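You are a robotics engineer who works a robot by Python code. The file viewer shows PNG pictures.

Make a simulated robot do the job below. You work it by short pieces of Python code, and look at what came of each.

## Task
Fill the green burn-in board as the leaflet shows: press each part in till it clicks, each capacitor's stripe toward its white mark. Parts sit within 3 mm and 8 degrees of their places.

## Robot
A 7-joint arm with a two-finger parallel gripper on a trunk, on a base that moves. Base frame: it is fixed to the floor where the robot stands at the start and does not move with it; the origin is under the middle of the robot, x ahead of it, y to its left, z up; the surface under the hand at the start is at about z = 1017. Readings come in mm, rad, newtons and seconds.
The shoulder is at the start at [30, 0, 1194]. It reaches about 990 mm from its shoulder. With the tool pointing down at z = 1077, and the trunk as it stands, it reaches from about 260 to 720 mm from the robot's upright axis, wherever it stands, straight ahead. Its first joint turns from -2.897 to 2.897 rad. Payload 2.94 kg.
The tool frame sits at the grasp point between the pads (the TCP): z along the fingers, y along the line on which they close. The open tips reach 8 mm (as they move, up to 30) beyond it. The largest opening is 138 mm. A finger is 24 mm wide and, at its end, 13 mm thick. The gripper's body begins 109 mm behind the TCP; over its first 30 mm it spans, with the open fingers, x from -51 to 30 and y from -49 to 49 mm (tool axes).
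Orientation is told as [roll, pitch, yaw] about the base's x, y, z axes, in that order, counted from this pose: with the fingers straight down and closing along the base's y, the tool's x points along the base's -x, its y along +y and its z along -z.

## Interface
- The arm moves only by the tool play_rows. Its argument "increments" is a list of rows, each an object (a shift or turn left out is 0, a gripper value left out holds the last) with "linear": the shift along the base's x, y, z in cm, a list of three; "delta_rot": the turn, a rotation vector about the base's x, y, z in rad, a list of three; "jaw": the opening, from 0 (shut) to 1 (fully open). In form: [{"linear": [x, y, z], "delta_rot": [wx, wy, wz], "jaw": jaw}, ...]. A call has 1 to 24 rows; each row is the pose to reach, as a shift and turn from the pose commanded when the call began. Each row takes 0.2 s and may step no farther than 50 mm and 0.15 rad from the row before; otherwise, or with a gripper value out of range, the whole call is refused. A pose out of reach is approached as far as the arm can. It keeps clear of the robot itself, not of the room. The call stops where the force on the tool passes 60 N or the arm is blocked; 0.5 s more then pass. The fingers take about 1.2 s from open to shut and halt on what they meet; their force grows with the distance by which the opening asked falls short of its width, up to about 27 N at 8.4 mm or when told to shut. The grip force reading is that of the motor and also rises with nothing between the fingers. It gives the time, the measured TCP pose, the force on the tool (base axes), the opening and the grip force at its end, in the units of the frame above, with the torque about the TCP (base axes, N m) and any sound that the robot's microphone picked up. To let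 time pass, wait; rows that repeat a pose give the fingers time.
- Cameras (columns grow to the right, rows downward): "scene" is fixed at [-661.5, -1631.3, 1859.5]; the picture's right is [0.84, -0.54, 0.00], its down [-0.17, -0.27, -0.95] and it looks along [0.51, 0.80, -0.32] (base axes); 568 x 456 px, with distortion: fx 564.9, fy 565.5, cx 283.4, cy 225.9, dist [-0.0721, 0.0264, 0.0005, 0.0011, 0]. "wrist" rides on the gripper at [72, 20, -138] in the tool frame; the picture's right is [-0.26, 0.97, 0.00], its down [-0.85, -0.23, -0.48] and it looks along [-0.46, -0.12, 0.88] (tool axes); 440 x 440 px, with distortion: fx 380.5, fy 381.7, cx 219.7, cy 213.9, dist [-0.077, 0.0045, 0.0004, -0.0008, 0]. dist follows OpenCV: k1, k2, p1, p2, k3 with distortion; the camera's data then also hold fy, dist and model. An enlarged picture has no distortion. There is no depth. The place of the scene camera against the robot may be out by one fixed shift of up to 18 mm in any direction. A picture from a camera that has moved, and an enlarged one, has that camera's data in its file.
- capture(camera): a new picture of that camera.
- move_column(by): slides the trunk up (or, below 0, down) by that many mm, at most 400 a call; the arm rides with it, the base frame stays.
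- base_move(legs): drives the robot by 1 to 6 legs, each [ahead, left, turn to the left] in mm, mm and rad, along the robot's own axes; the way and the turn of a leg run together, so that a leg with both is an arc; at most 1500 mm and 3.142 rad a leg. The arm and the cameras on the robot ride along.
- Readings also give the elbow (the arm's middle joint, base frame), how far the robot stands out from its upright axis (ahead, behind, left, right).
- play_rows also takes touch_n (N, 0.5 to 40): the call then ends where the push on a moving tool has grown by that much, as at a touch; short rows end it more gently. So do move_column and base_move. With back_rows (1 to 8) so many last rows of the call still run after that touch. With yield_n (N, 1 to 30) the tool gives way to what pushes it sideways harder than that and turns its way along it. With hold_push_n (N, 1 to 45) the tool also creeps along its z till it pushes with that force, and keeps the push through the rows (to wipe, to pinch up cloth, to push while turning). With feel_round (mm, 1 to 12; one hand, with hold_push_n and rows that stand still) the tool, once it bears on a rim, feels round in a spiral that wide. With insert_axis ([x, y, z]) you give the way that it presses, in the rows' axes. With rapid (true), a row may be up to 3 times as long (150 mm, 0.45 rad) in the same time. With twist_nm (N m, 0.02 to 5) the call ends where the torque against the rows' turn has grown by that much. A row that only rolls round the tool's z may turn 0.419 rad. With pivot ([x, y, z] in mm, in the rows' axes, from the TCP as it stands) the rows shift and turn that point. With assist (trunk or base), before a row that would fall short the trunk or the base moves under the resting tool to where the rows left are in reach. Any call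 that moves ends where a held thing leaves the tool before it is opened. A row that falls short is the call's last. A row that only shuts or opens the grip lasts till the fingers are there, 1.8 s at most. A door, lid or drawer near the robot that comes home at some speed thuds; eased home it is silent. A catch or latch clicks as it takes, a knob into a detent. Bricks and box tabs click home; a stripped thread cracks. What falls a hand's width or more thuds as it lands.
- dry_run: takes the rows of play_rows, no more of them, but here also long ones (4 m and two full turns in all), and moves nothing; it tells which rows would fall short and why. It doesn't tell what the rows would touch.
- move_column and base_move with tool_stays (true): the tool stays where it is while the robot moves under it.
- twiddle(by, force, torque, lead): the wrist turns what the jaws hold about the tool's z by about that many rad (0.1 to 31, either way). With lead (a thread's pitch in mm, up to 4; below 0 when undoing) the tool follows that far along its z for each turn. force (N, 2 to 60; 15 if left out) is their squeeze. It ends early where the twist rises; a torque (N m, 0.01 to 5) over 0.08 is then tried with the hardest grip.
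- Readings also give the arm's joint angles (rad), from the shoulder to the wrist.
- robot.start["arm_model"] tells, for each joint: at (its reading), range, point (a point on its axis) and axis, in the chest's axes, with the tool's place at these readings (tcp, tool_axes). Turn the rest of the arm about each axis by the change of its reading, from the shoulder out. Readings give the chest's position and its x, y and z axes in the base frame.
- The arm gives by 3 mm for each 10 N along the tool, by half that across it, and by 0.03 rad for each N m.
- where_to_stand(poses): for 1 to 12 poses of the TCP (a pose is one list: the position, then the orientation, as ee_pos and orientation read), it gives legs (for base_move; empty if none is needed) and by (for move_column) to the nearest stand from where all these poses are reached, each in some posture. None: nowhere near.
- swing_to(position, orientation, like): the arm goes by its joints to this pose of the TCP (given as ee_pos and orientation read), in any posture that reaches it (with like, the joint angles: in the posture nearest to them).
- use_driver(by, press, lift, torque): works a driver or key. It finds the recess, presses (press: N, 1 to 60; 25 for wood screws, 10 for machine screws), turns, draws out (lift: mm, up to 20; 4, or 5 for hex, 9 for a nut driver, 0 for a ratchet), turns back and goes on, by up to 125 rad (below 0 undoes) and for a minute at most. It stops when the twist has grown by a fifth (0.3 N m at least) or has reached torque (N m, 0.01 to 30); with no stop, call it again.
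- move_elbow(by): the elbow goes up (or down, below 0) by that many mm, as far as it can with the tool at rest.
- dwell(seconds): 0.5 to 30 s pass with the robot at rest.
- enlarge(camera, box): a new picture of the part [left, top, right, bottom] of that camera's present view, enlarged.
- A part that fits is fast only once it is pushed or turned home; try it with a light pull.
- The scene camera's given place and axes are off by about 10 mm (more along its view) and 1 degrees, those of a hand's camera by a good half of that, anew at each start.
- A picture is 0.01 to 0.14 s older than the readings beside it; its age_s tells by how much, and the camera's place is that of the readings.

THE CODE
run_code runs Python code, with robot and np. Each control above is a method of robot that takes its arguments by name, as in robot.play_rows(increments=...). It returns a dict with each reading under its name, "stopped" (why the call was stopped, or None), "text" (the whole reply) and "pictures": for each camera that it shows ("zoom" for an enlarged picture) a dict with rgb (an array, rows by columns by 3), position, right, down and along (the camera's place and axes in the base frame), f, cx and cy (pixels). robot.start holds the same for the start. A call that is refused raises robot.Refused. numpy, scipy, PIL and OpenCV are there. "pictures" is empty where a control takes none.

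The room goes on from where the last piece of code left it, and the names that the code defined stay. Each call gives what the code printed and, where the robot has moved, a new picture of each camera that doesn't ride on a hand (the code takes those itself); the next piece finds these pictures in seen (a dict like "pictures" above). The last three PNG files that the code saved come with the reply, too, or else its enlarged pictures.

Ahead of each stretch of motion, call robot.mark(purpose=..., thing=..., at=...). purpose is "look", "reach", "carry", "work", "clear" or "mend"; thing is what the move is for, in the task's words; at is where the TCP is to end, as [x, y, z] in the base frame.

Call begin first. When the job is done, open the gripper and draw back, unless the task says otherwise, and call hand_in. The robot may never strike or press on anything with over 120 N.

Request:
begin()

```text
The code runs in /workdir/runs/start0.
t: 0.0
ee_pos: [431.0, 56.2, 1262.2]
orientation: [-0.001, 0.0, 0.001]
ft_force: [0.6, -0.2, -0.1]
torque: [0.0, 0.0, 0.02]
finger_gap: 137.9
grasp_force: 0.1
joint angles: [-0.105, 0.056, 0.035, 1.658, -0.002, 1.428, 0.141]
elbow: [81.8, 6.5, 1548.7]
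trunk travel left (down, up): [-414.0, 40.0]
robot x, y, heading: [-0.8, 1.2, 0.004]
stands out: [483.0, 283.0, 283.0, 283.0]
chest position: [-1.3, -0.7, 1193.1]
chest axes: [[1.0, 0.0, 0.0], [0.0, 1.0, 0.0], [0.0, 0.0, 1.0]]
at 0 s; pictures: scene
```

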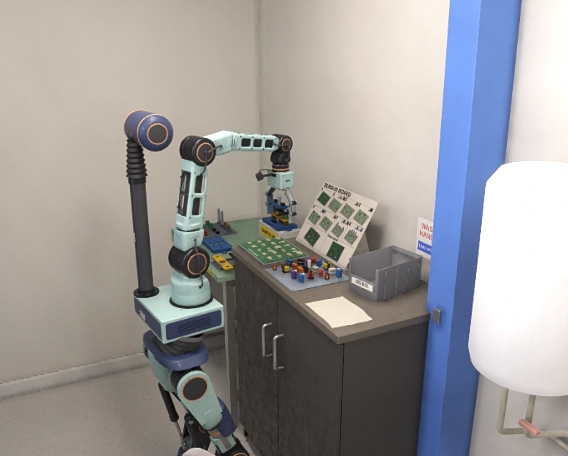

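```python
from PIL import Image
import numpy as np
def save(p,name,s=1):
    im=Image.fromarray(p['rgb'].astype(np.uint8))
    if s!=1: im=im.resize((int(im.width*s),int(im.height*s)),Image.LANCZOS)
    im.save(name)
r=robot.enlarge(camera='scene',box=[290,175,390,275]); print(r['text']); save(r['pictures']['zoom'],'a.png',2)
r=robot.enlarge(camera='scene',box=[230,200,350,310]); save(r['pictures']['zoom'],'b.png',2)
r=robot.capture(camera='wrist'); print(r['text']); save(r['pictures']['wrist'],'c.png',2)
print({k:v for k,v in r['pictures']['wrist'].items() if k!='rgb'})
print(robot.start.keys()); print(robot.start['arm_model'])
```

```text
4.53 times; it has an f, cx and cy of its own
taken
{'position': array([ 359.9,   77. , 1400.3]), 'right': array([ 2.609e-01,  9.654e-01, -1.000e-04]), 'down': array([ 0.8489, -0.2293,  0.4763]), 'along': array([ 0.4597, -0.1243, -0.8793]), 'f': 380.5, 'cx': 219.7, 'cy': 213.9, 'fy': 381.7, 'dist': array([-0.077 ,  0.0045,  0.0004, -0.0008,  0.    ]), 'model': 'radial', 'age_s': 0.023}
dict_keys(['stopped', 'text', 't', 'ee_pos', 'orientation', 'ft_force', 'torque', 'finger_gap', 'grasp_force', 'joint angles', 'elbow', 'trunk travel left (down, up)', 'robot x, y, heading', 'stands out', 'chest position', 'chest axes', 'pictures', 'arm_model'])
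{'at': [-0.10524, 0.05585, 0.03526, 1.65894, -0.00209, 1.42698, 0.14067], 'range': [[-2.86234, 2.86234], [-1.46608, 2.05949], [-2.56563, 2.56563], [0.03491, 2.56563], [-2.86234, 2.86234], [-2.00713, 2.00713], [-3.00197, 3.00197]], 'point': [[30.0, 0.0, -140.0], [30.0, 0.0, 0.0], [36.0, 0.6, 107.8], [83.8, 6.9, 357.5], [198.4, 23.1, 375.3], [431.6, 56.1, 341.2], [431.6, 56.1, 271.2]], 'axis': [[0.0, 0.0, -1.0], [-0.105, 0.9945, 0.0], [0.0555, 0.0059, 0.9984], [-0.1399, 0.9902, 0.002], [0.9799, 0.1388, -0.1434], [-0.1402, 0.9901, -0.0001], [-0.0001, -0.0001, -1.0]], 'slides': [False, False, False, False, False, False, False], 'tcp': [431.6, 56.1, 69.2], 'tool_axes': [[-1.0, -0.0001, 0.0001], [-0.0001, 1.0, -0.0001], [-0.0001, -0.0001, -1.0]]}
at 0 s; pictures: a.png, b.png, c.png
```

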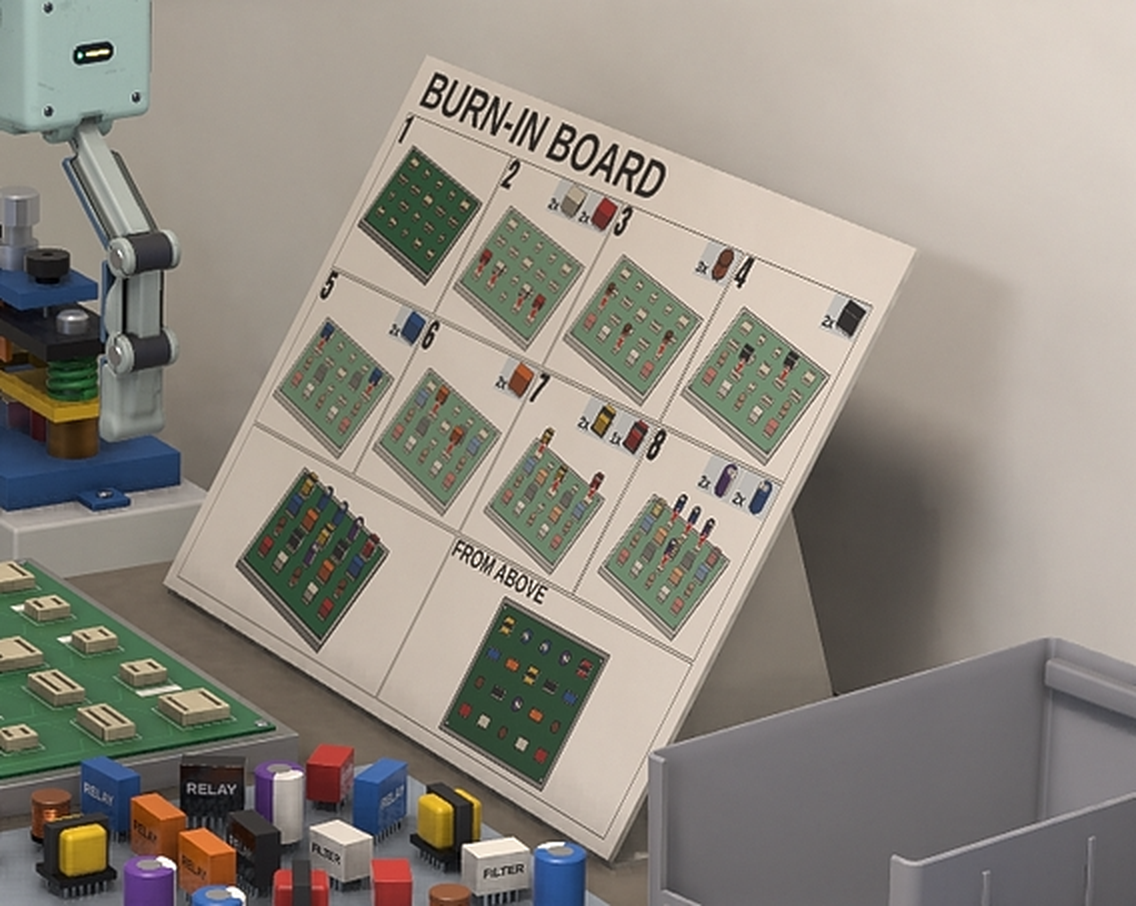

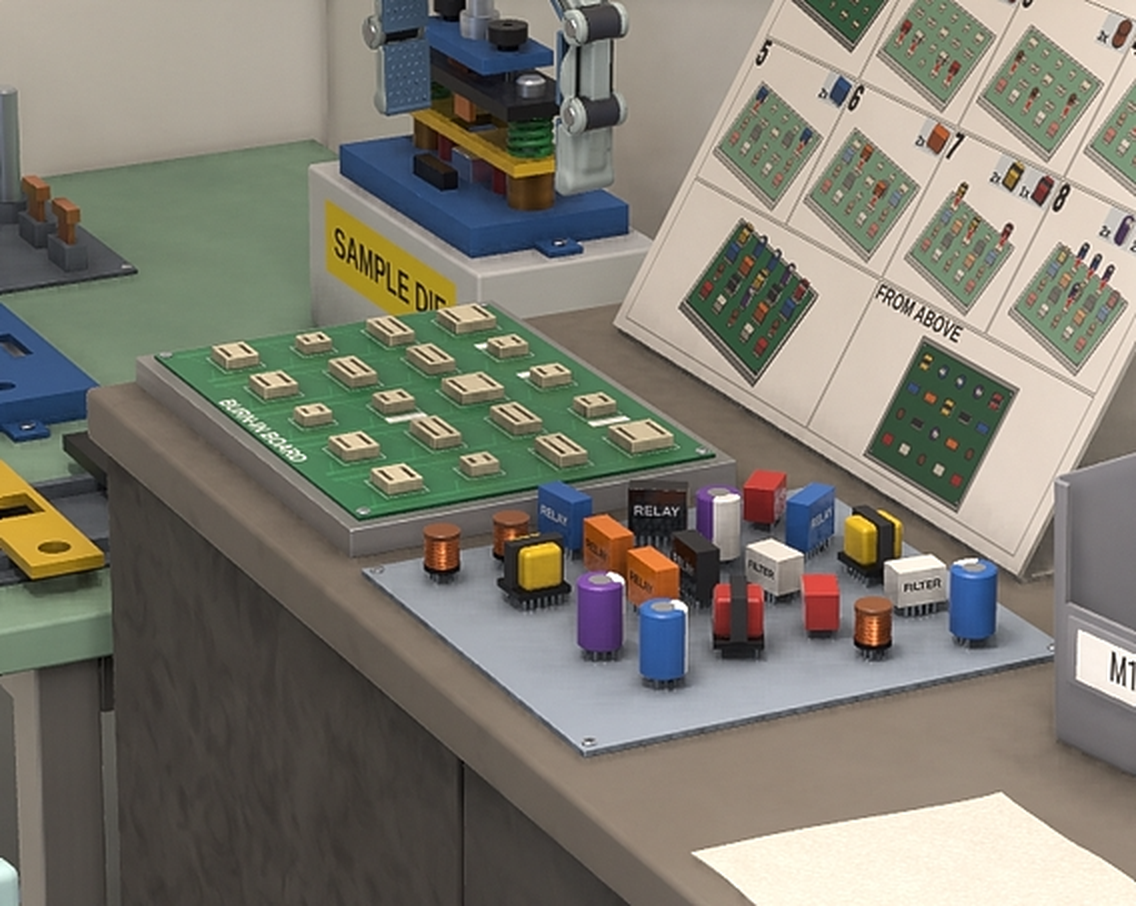

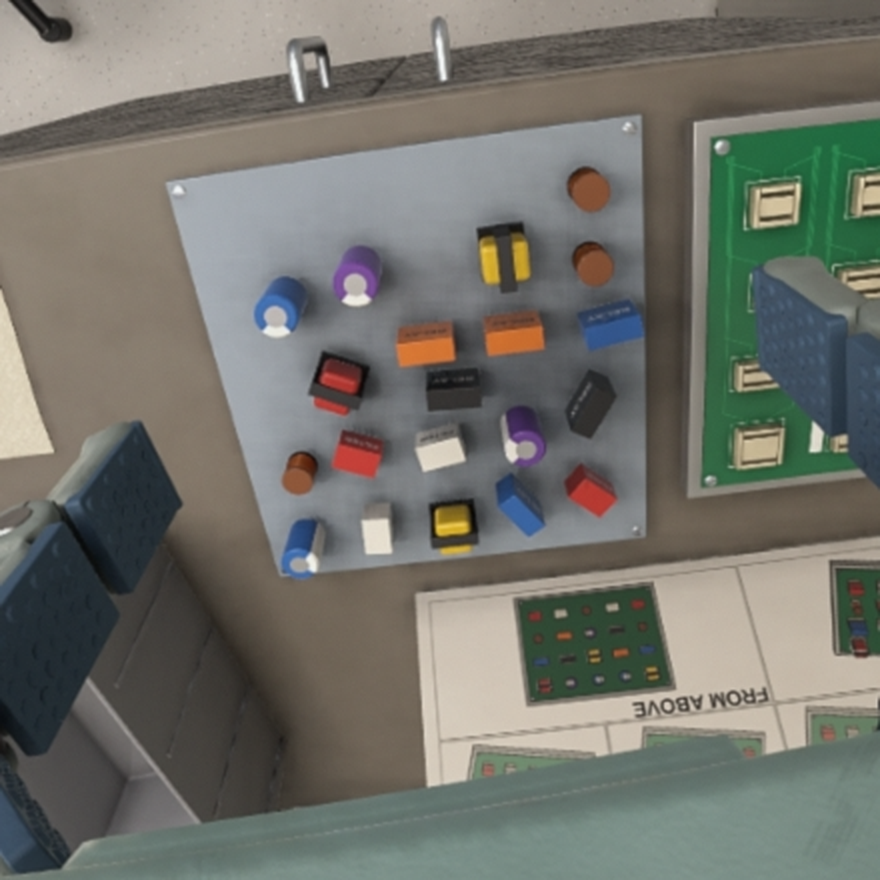

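```python
def zoom(cam,box,name,s=2):
    r=robot.enlarge(camera=cam,box=box); p=r['pictures']['zoom']; save(p,name,s); return p
W0=robot.capture(camera='wrist')['pictures']['wrist']
p=zoom('wrist',[255,280,340,365],'a.png',2.4); print(p['rgb'].shape,{k:v for k,v in p.items() if k!='rgb'})
p=zoom('scene',[318,183,370,225],'b.png');print(p['rgb'].shape,{k:v for k,v in p.items() if k!='rgb'})
p=zoom('scene',[308,200,360,242],'c.png')
```

```text
(440, 440, 3) {'position': array([ 359.9,   77. , 1400.3]), 'right': array([ 2.609e-01,  9.654e-01, -1.000e-04]), 'down': array([ 0.8489, -0.2293,  0.4763]), 'along': array([ 0.4597, -0.1243, -0.8793]), 'f': 1910.0, 'cx': -177.6, 'cy': -331.9, 'age_s': 0.023}
(453, 568, 3) {'position': array([ -661.5, -1631.3,  1859.5]), 'right': array([ 0.8406, -0.5417,  0.    ]), 'down': array([-0.1707, -0.265 , -0.949 ]), 'along': array([ 0.5141,  0.7977, -0.3152]), 'f': 6095.9, 'cx': -370.9, 'cy': 463.0, 'age_s': 0.04}
at 0 s; pictures: a.png, b.png, c.png
```

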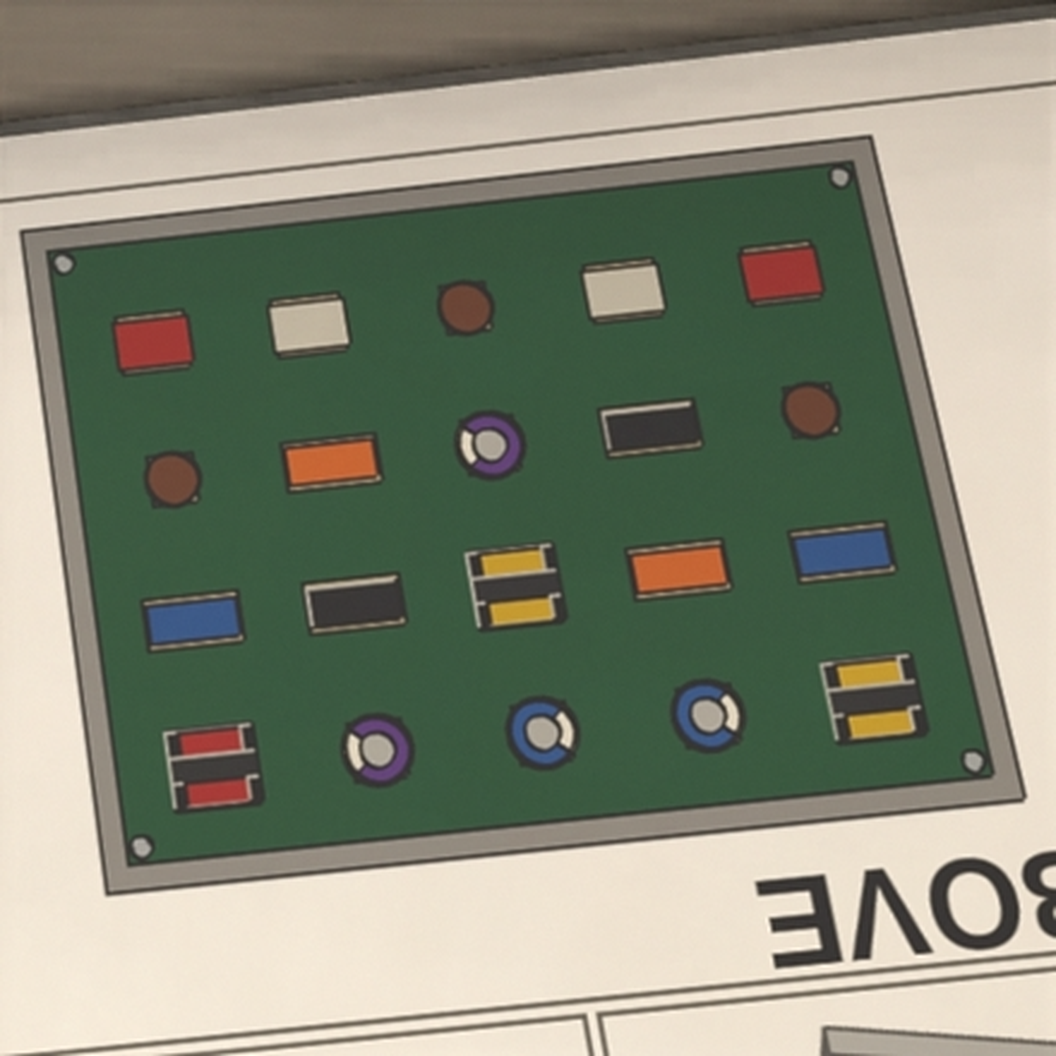

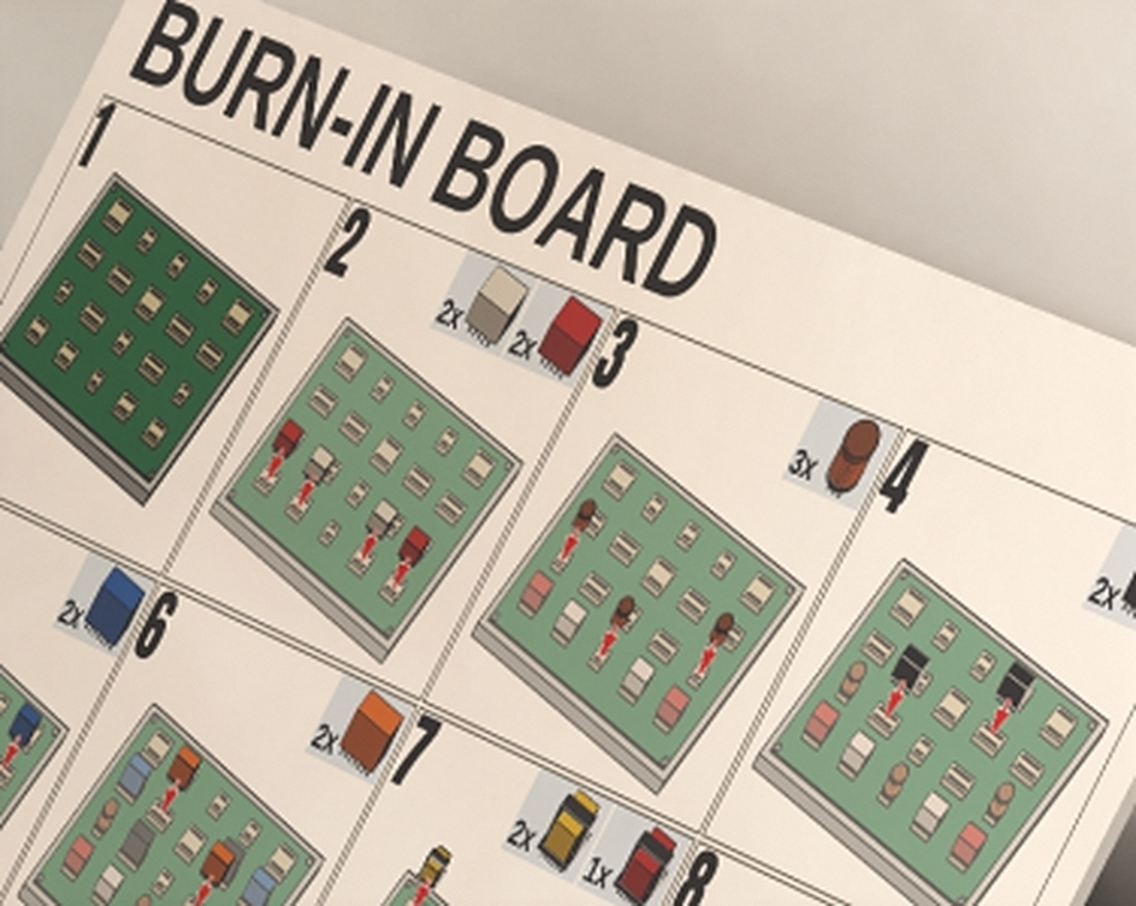

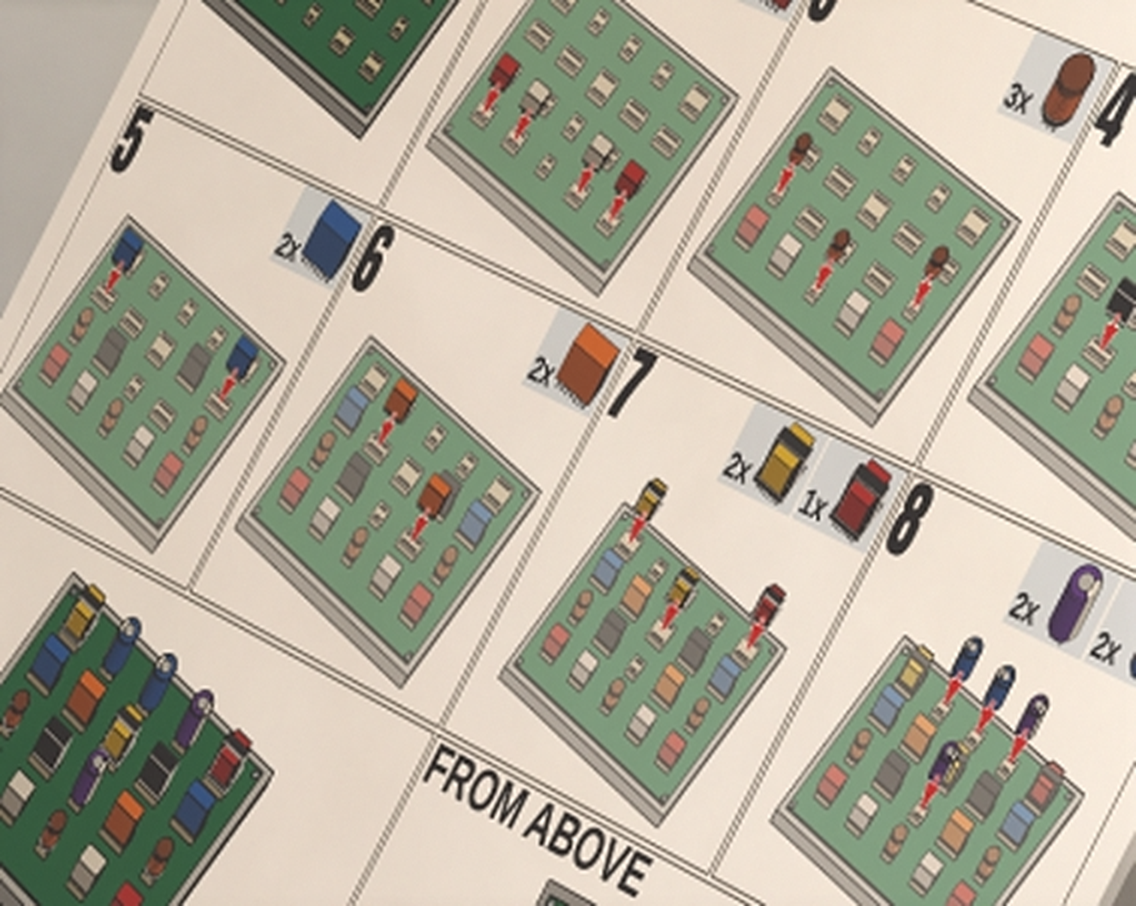

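```python
S1=zoom('scene',[270,245,310,277],'a.png')
S2=zoom('scene',[300,245,340,277],'b.png')
S3=zoom('scene',[242,225,312,270],'c.png')
```

```text
at 0 s; pictures: a.png, b.png, c.png
```

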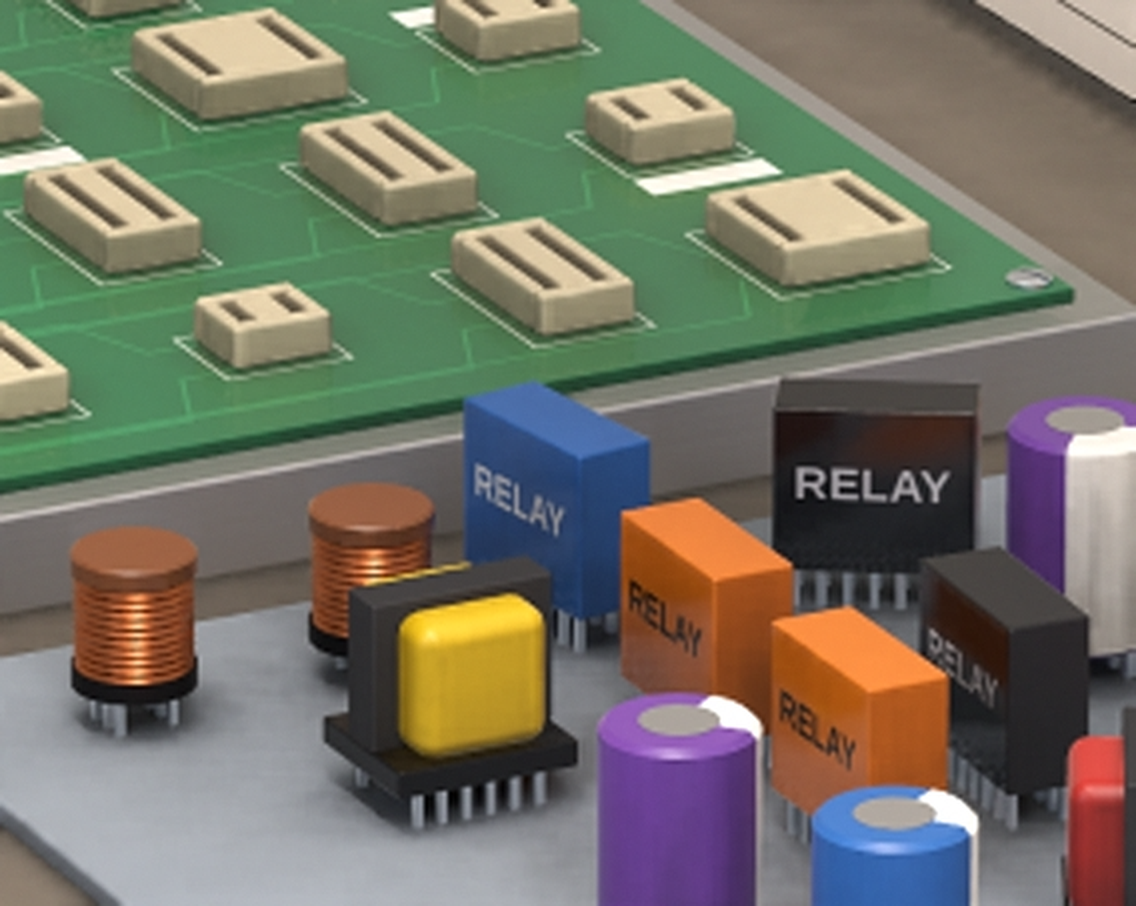

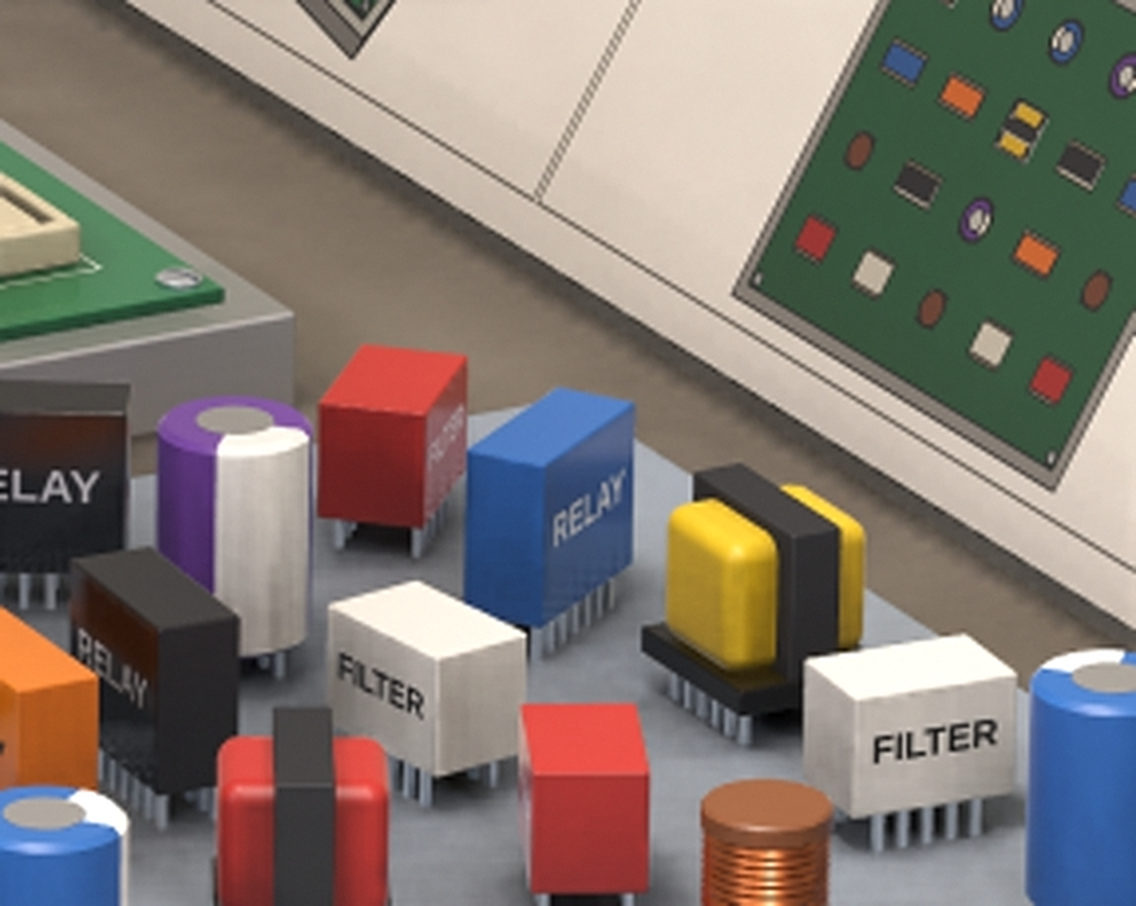

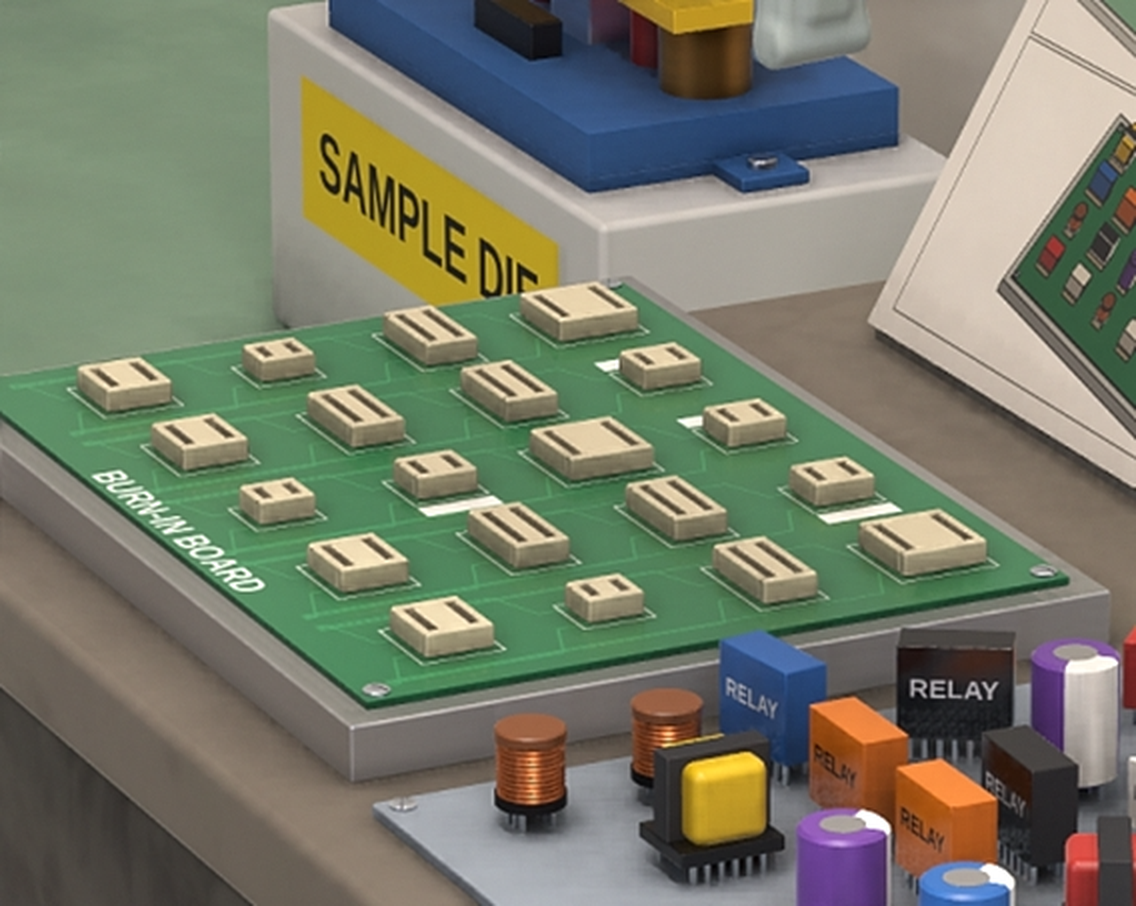

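```python
Z={}
boxes={'a':[220,70,330,180],'b':[120,110,230,220],'c':[220,170,330,280],'d':[130,190,240,300]}
for k,b in boxes.items():
    Z[k]=zoom('wrist',b,k+'.png',2.4)
zoom('wrist',[330,40,440,150],'e.png',2.4);
im=Image.new('RGB',(1760,1760))
for k,o in zip('badc',[(0,0),(880,0),(0,880),(880,880)]):
    im.paste(Image.fromarray(Z[k]['rgb']).resize((880,880),Image.LANCZOS),o)
im.save('f.png')
```

```text
at 0 s; pictures: d.png, e.png, f.png
```

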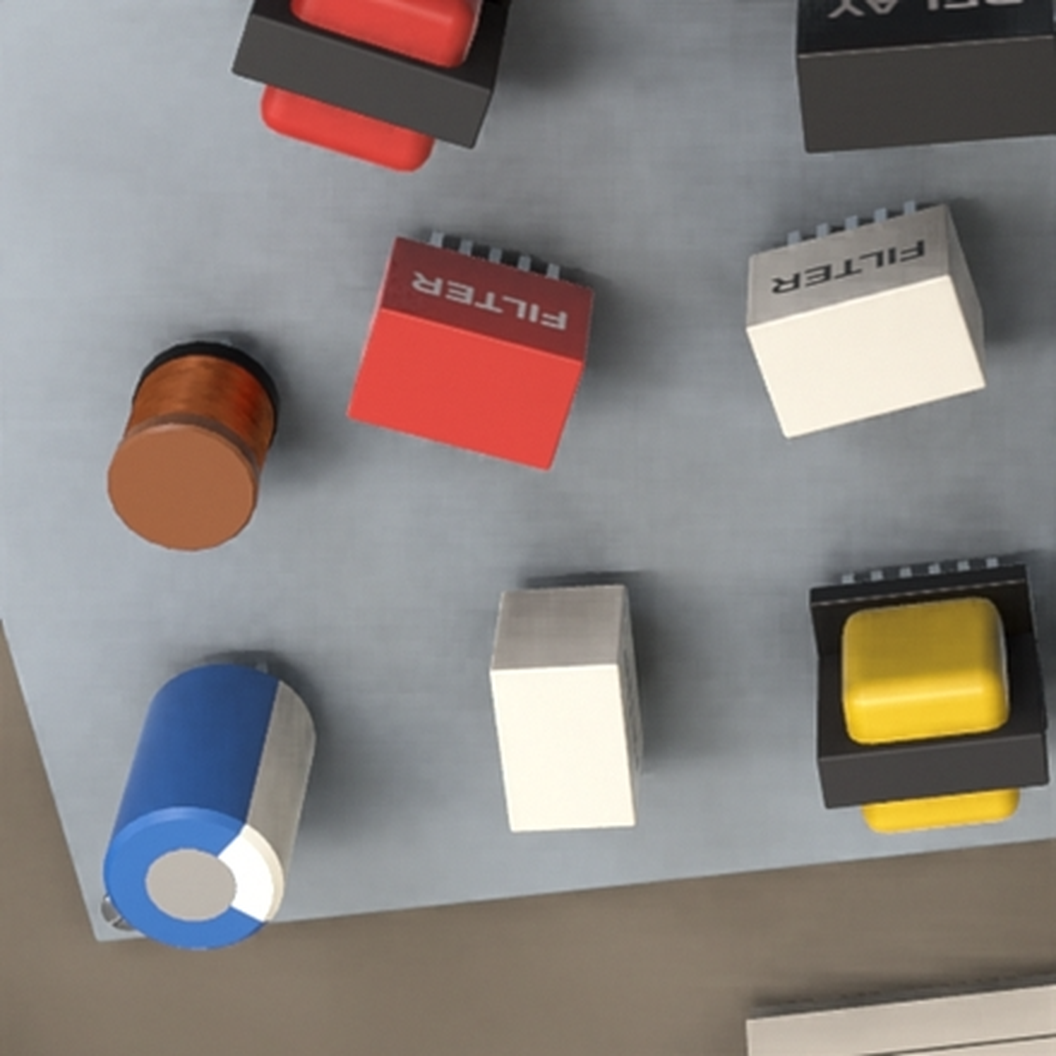

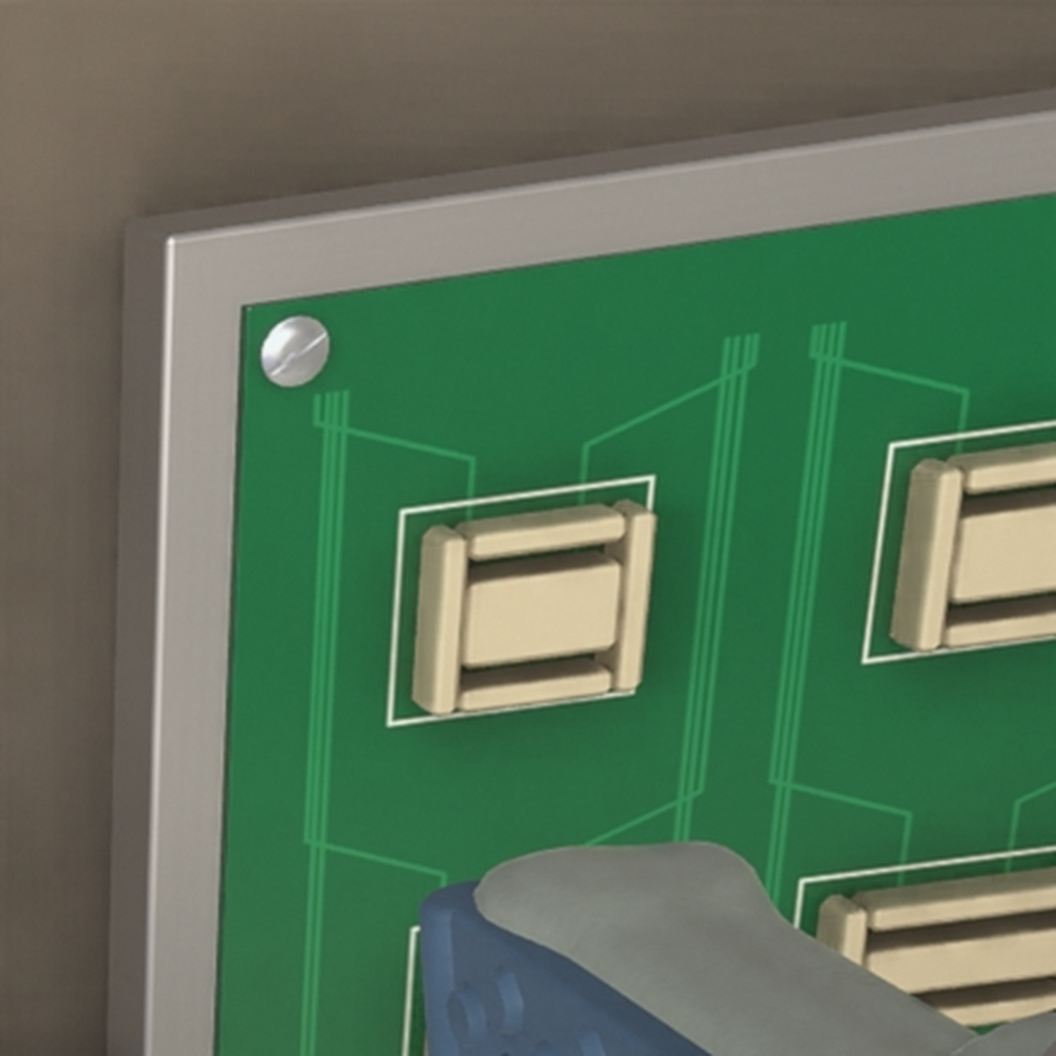

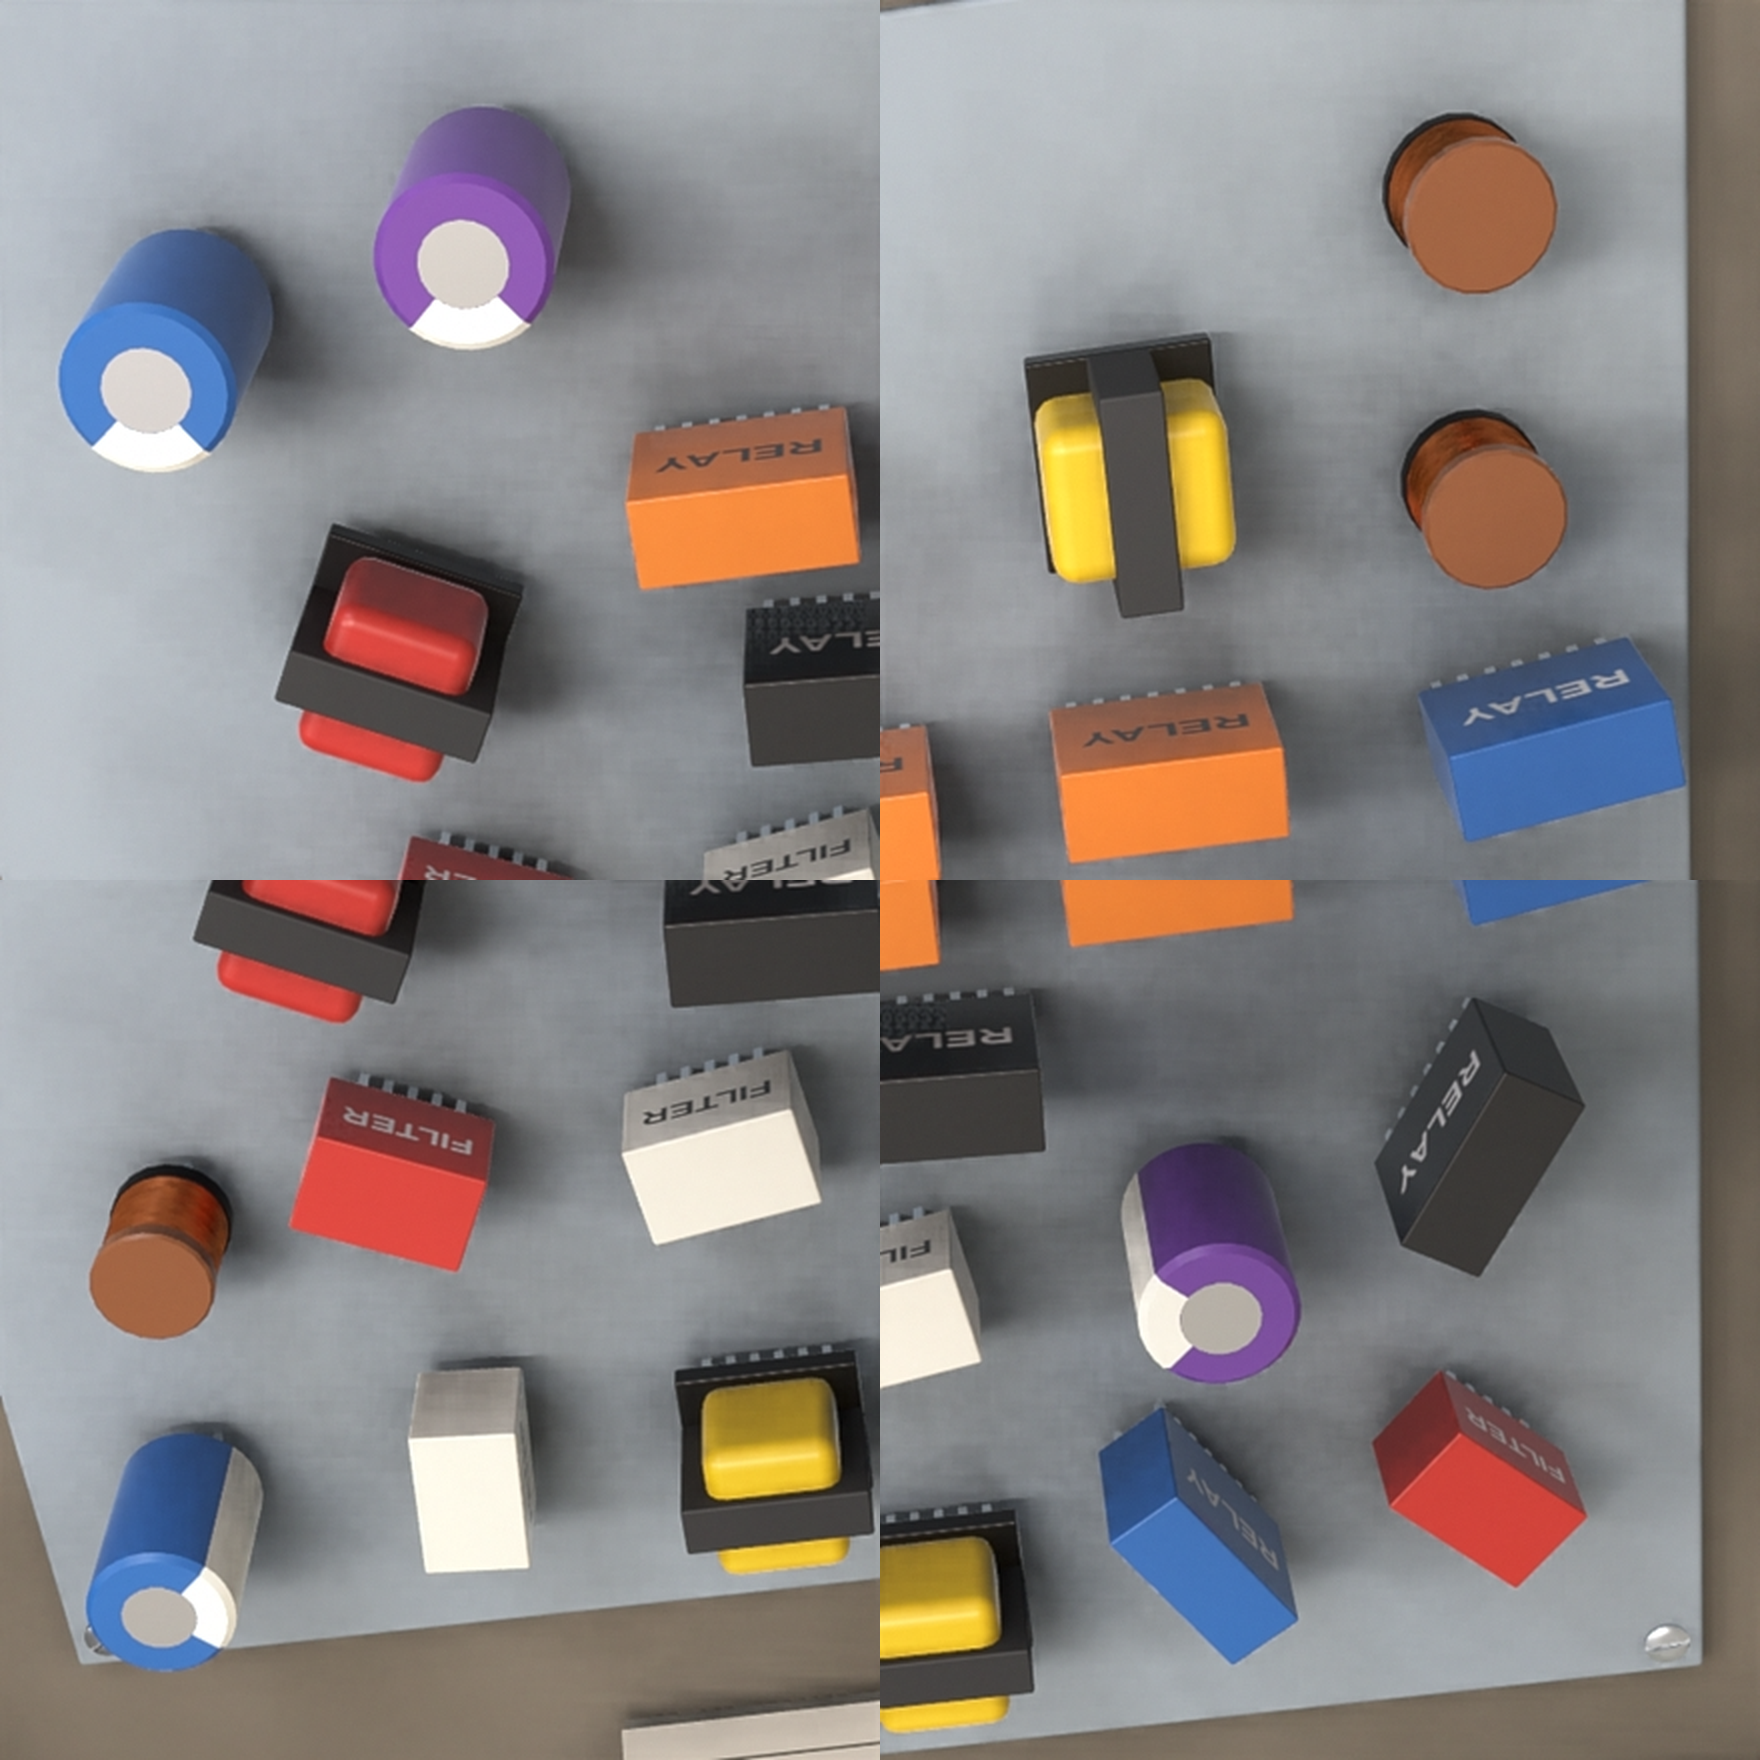

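```python
import cv2, time, pickle
from scipy.spatial.transform import Rotation as Rot
from scipy.optimize import least_squares
np.set_printoptions(precision=3,suppress=True,linewidth=160)
def camR(p):
    R=np.array([p['right'],p['down'],p['along']],float).T
    u,s,vt=np.linalg.svd(R); return u@vt
def mosaic(cam,box,tile,F):
    l,t,r_,b=box
    tw,th=tile
    nx=int(np.ceil((r_-l-tw)/(tw*0.88)))+1; ny=int(np.ceil((b-t-th)/(th*0.88)))+1
    tiles=[]
    for y in np.linspace(t,b-th,ny):
        for x in np.linspace(l,r_-tw,nx):
            x=int(round(x));yy=int(round(y))
            tiles.append(robot.enlarge(camera=cam,box=[x,yy,x+tw,yy+th])['pictures']['zoom'])
    x0=min((0-p['cx'])/p['f'] for p in tiles); x1=max((p['rgb'].shape[1]-p['cx'])/p['f'] for p in tiles)
    y0=min((0-p['cy'])/p['f'] for p in tiles); y1=max((p['rgb'].shape[0]-p['cy'])/p['f'] for p in tiles)
    Wd=int((x1-x0)*F);H=int((y1-y0)*F); cx=-x0*F; cy=-y0*F
    acc=np.zeros((H,Wd,3),np.float32); w=np.zeros((H,Wd),np.float32)
    for p in tiles:
        s=F/p['f']; M=np.array([[s,0,cx-s*p['cx']],[0,s,cy-s*p['cy']]])
        h_,w_=p['rgb'].shape[:2]
        wt=np.minimum.outer(np.minimum(np.arange(h_),np.arange(h_)[::-1]),np.minimum(np.arange(w_),np.arange(w_)[::-1])).astype(np.float32)
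        wt=np.clip(wt-1,0,20)
        a=cv2.warpAffine(p['rgb'].astype(np.float32),M,(Wd,H),flags=cv2.INTER_CUBIC); ww=cv2.warpAffine(wt,M,(Wd,H))
        acc+=a*ww[...,None]; w+=ww
    img=np.clip(acc/np.maximum(w,1e-6)[...,None],0,255).astype(np.uint8)
    p=tiles[0]
    return dict(rgb=img,f=F,cx=cx,cy=cy,position=np.array(p['position']),right=p['right'],down=p['down'],along=p['along'],cam=cam,n=len(tiles))
t0=time.time()
V0=mosaic('wrist',[70,40,440,310],(90,90),1900); print(V0['rgb'].shape,V0['n'],time.time()-t0)
SC=mosaic('scene',[232,225,352,297],(60,48),5200); print(SC['rgb'].shape,SC['n'],time.time()-t0)
save(V0,'a.png'); save(SC,'b.png')
print({k:v for k,v in V0.items() if k!='rgb'});print({k:v for k,v in SC.items() if k!='rgb'})
G0=zoom('scene',[240,155,320,219],'c.png')
```

```text
(1415, 1923, 3) 20 12.77038288116455
(663, 1107, 3) 6 17.949959754943848
{'f': 1900, 'cx': 769.9052132701422, 'cy': 912.3140495867768, 'position': array([ 359.9,   77. , 1400.3]), 'right': array([ 0.261,  0.965, -0.   ]), 'down': array([ 0.849, -0.229,  0.476]), 'along': array([ 0.46 , -0.124, -0.879]), 'cam': 'wrist', 'n': 20}
{'f': 5200, 'cx': 474.5636752617948, 'cy': 8.392448297864354, 'position': array([ -661.5, -1631.3,  1859.5]), 'right': array([ 0.841, -0.542,  0.   ]), 'down': array([-0.171, -0.265, -0.949]), 'along': array([ 0.514,  0.798, -0.315]), 'cam': 'scene', 'n': 6}
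at 0 s; pictures: a.png, b.png, c.png
```

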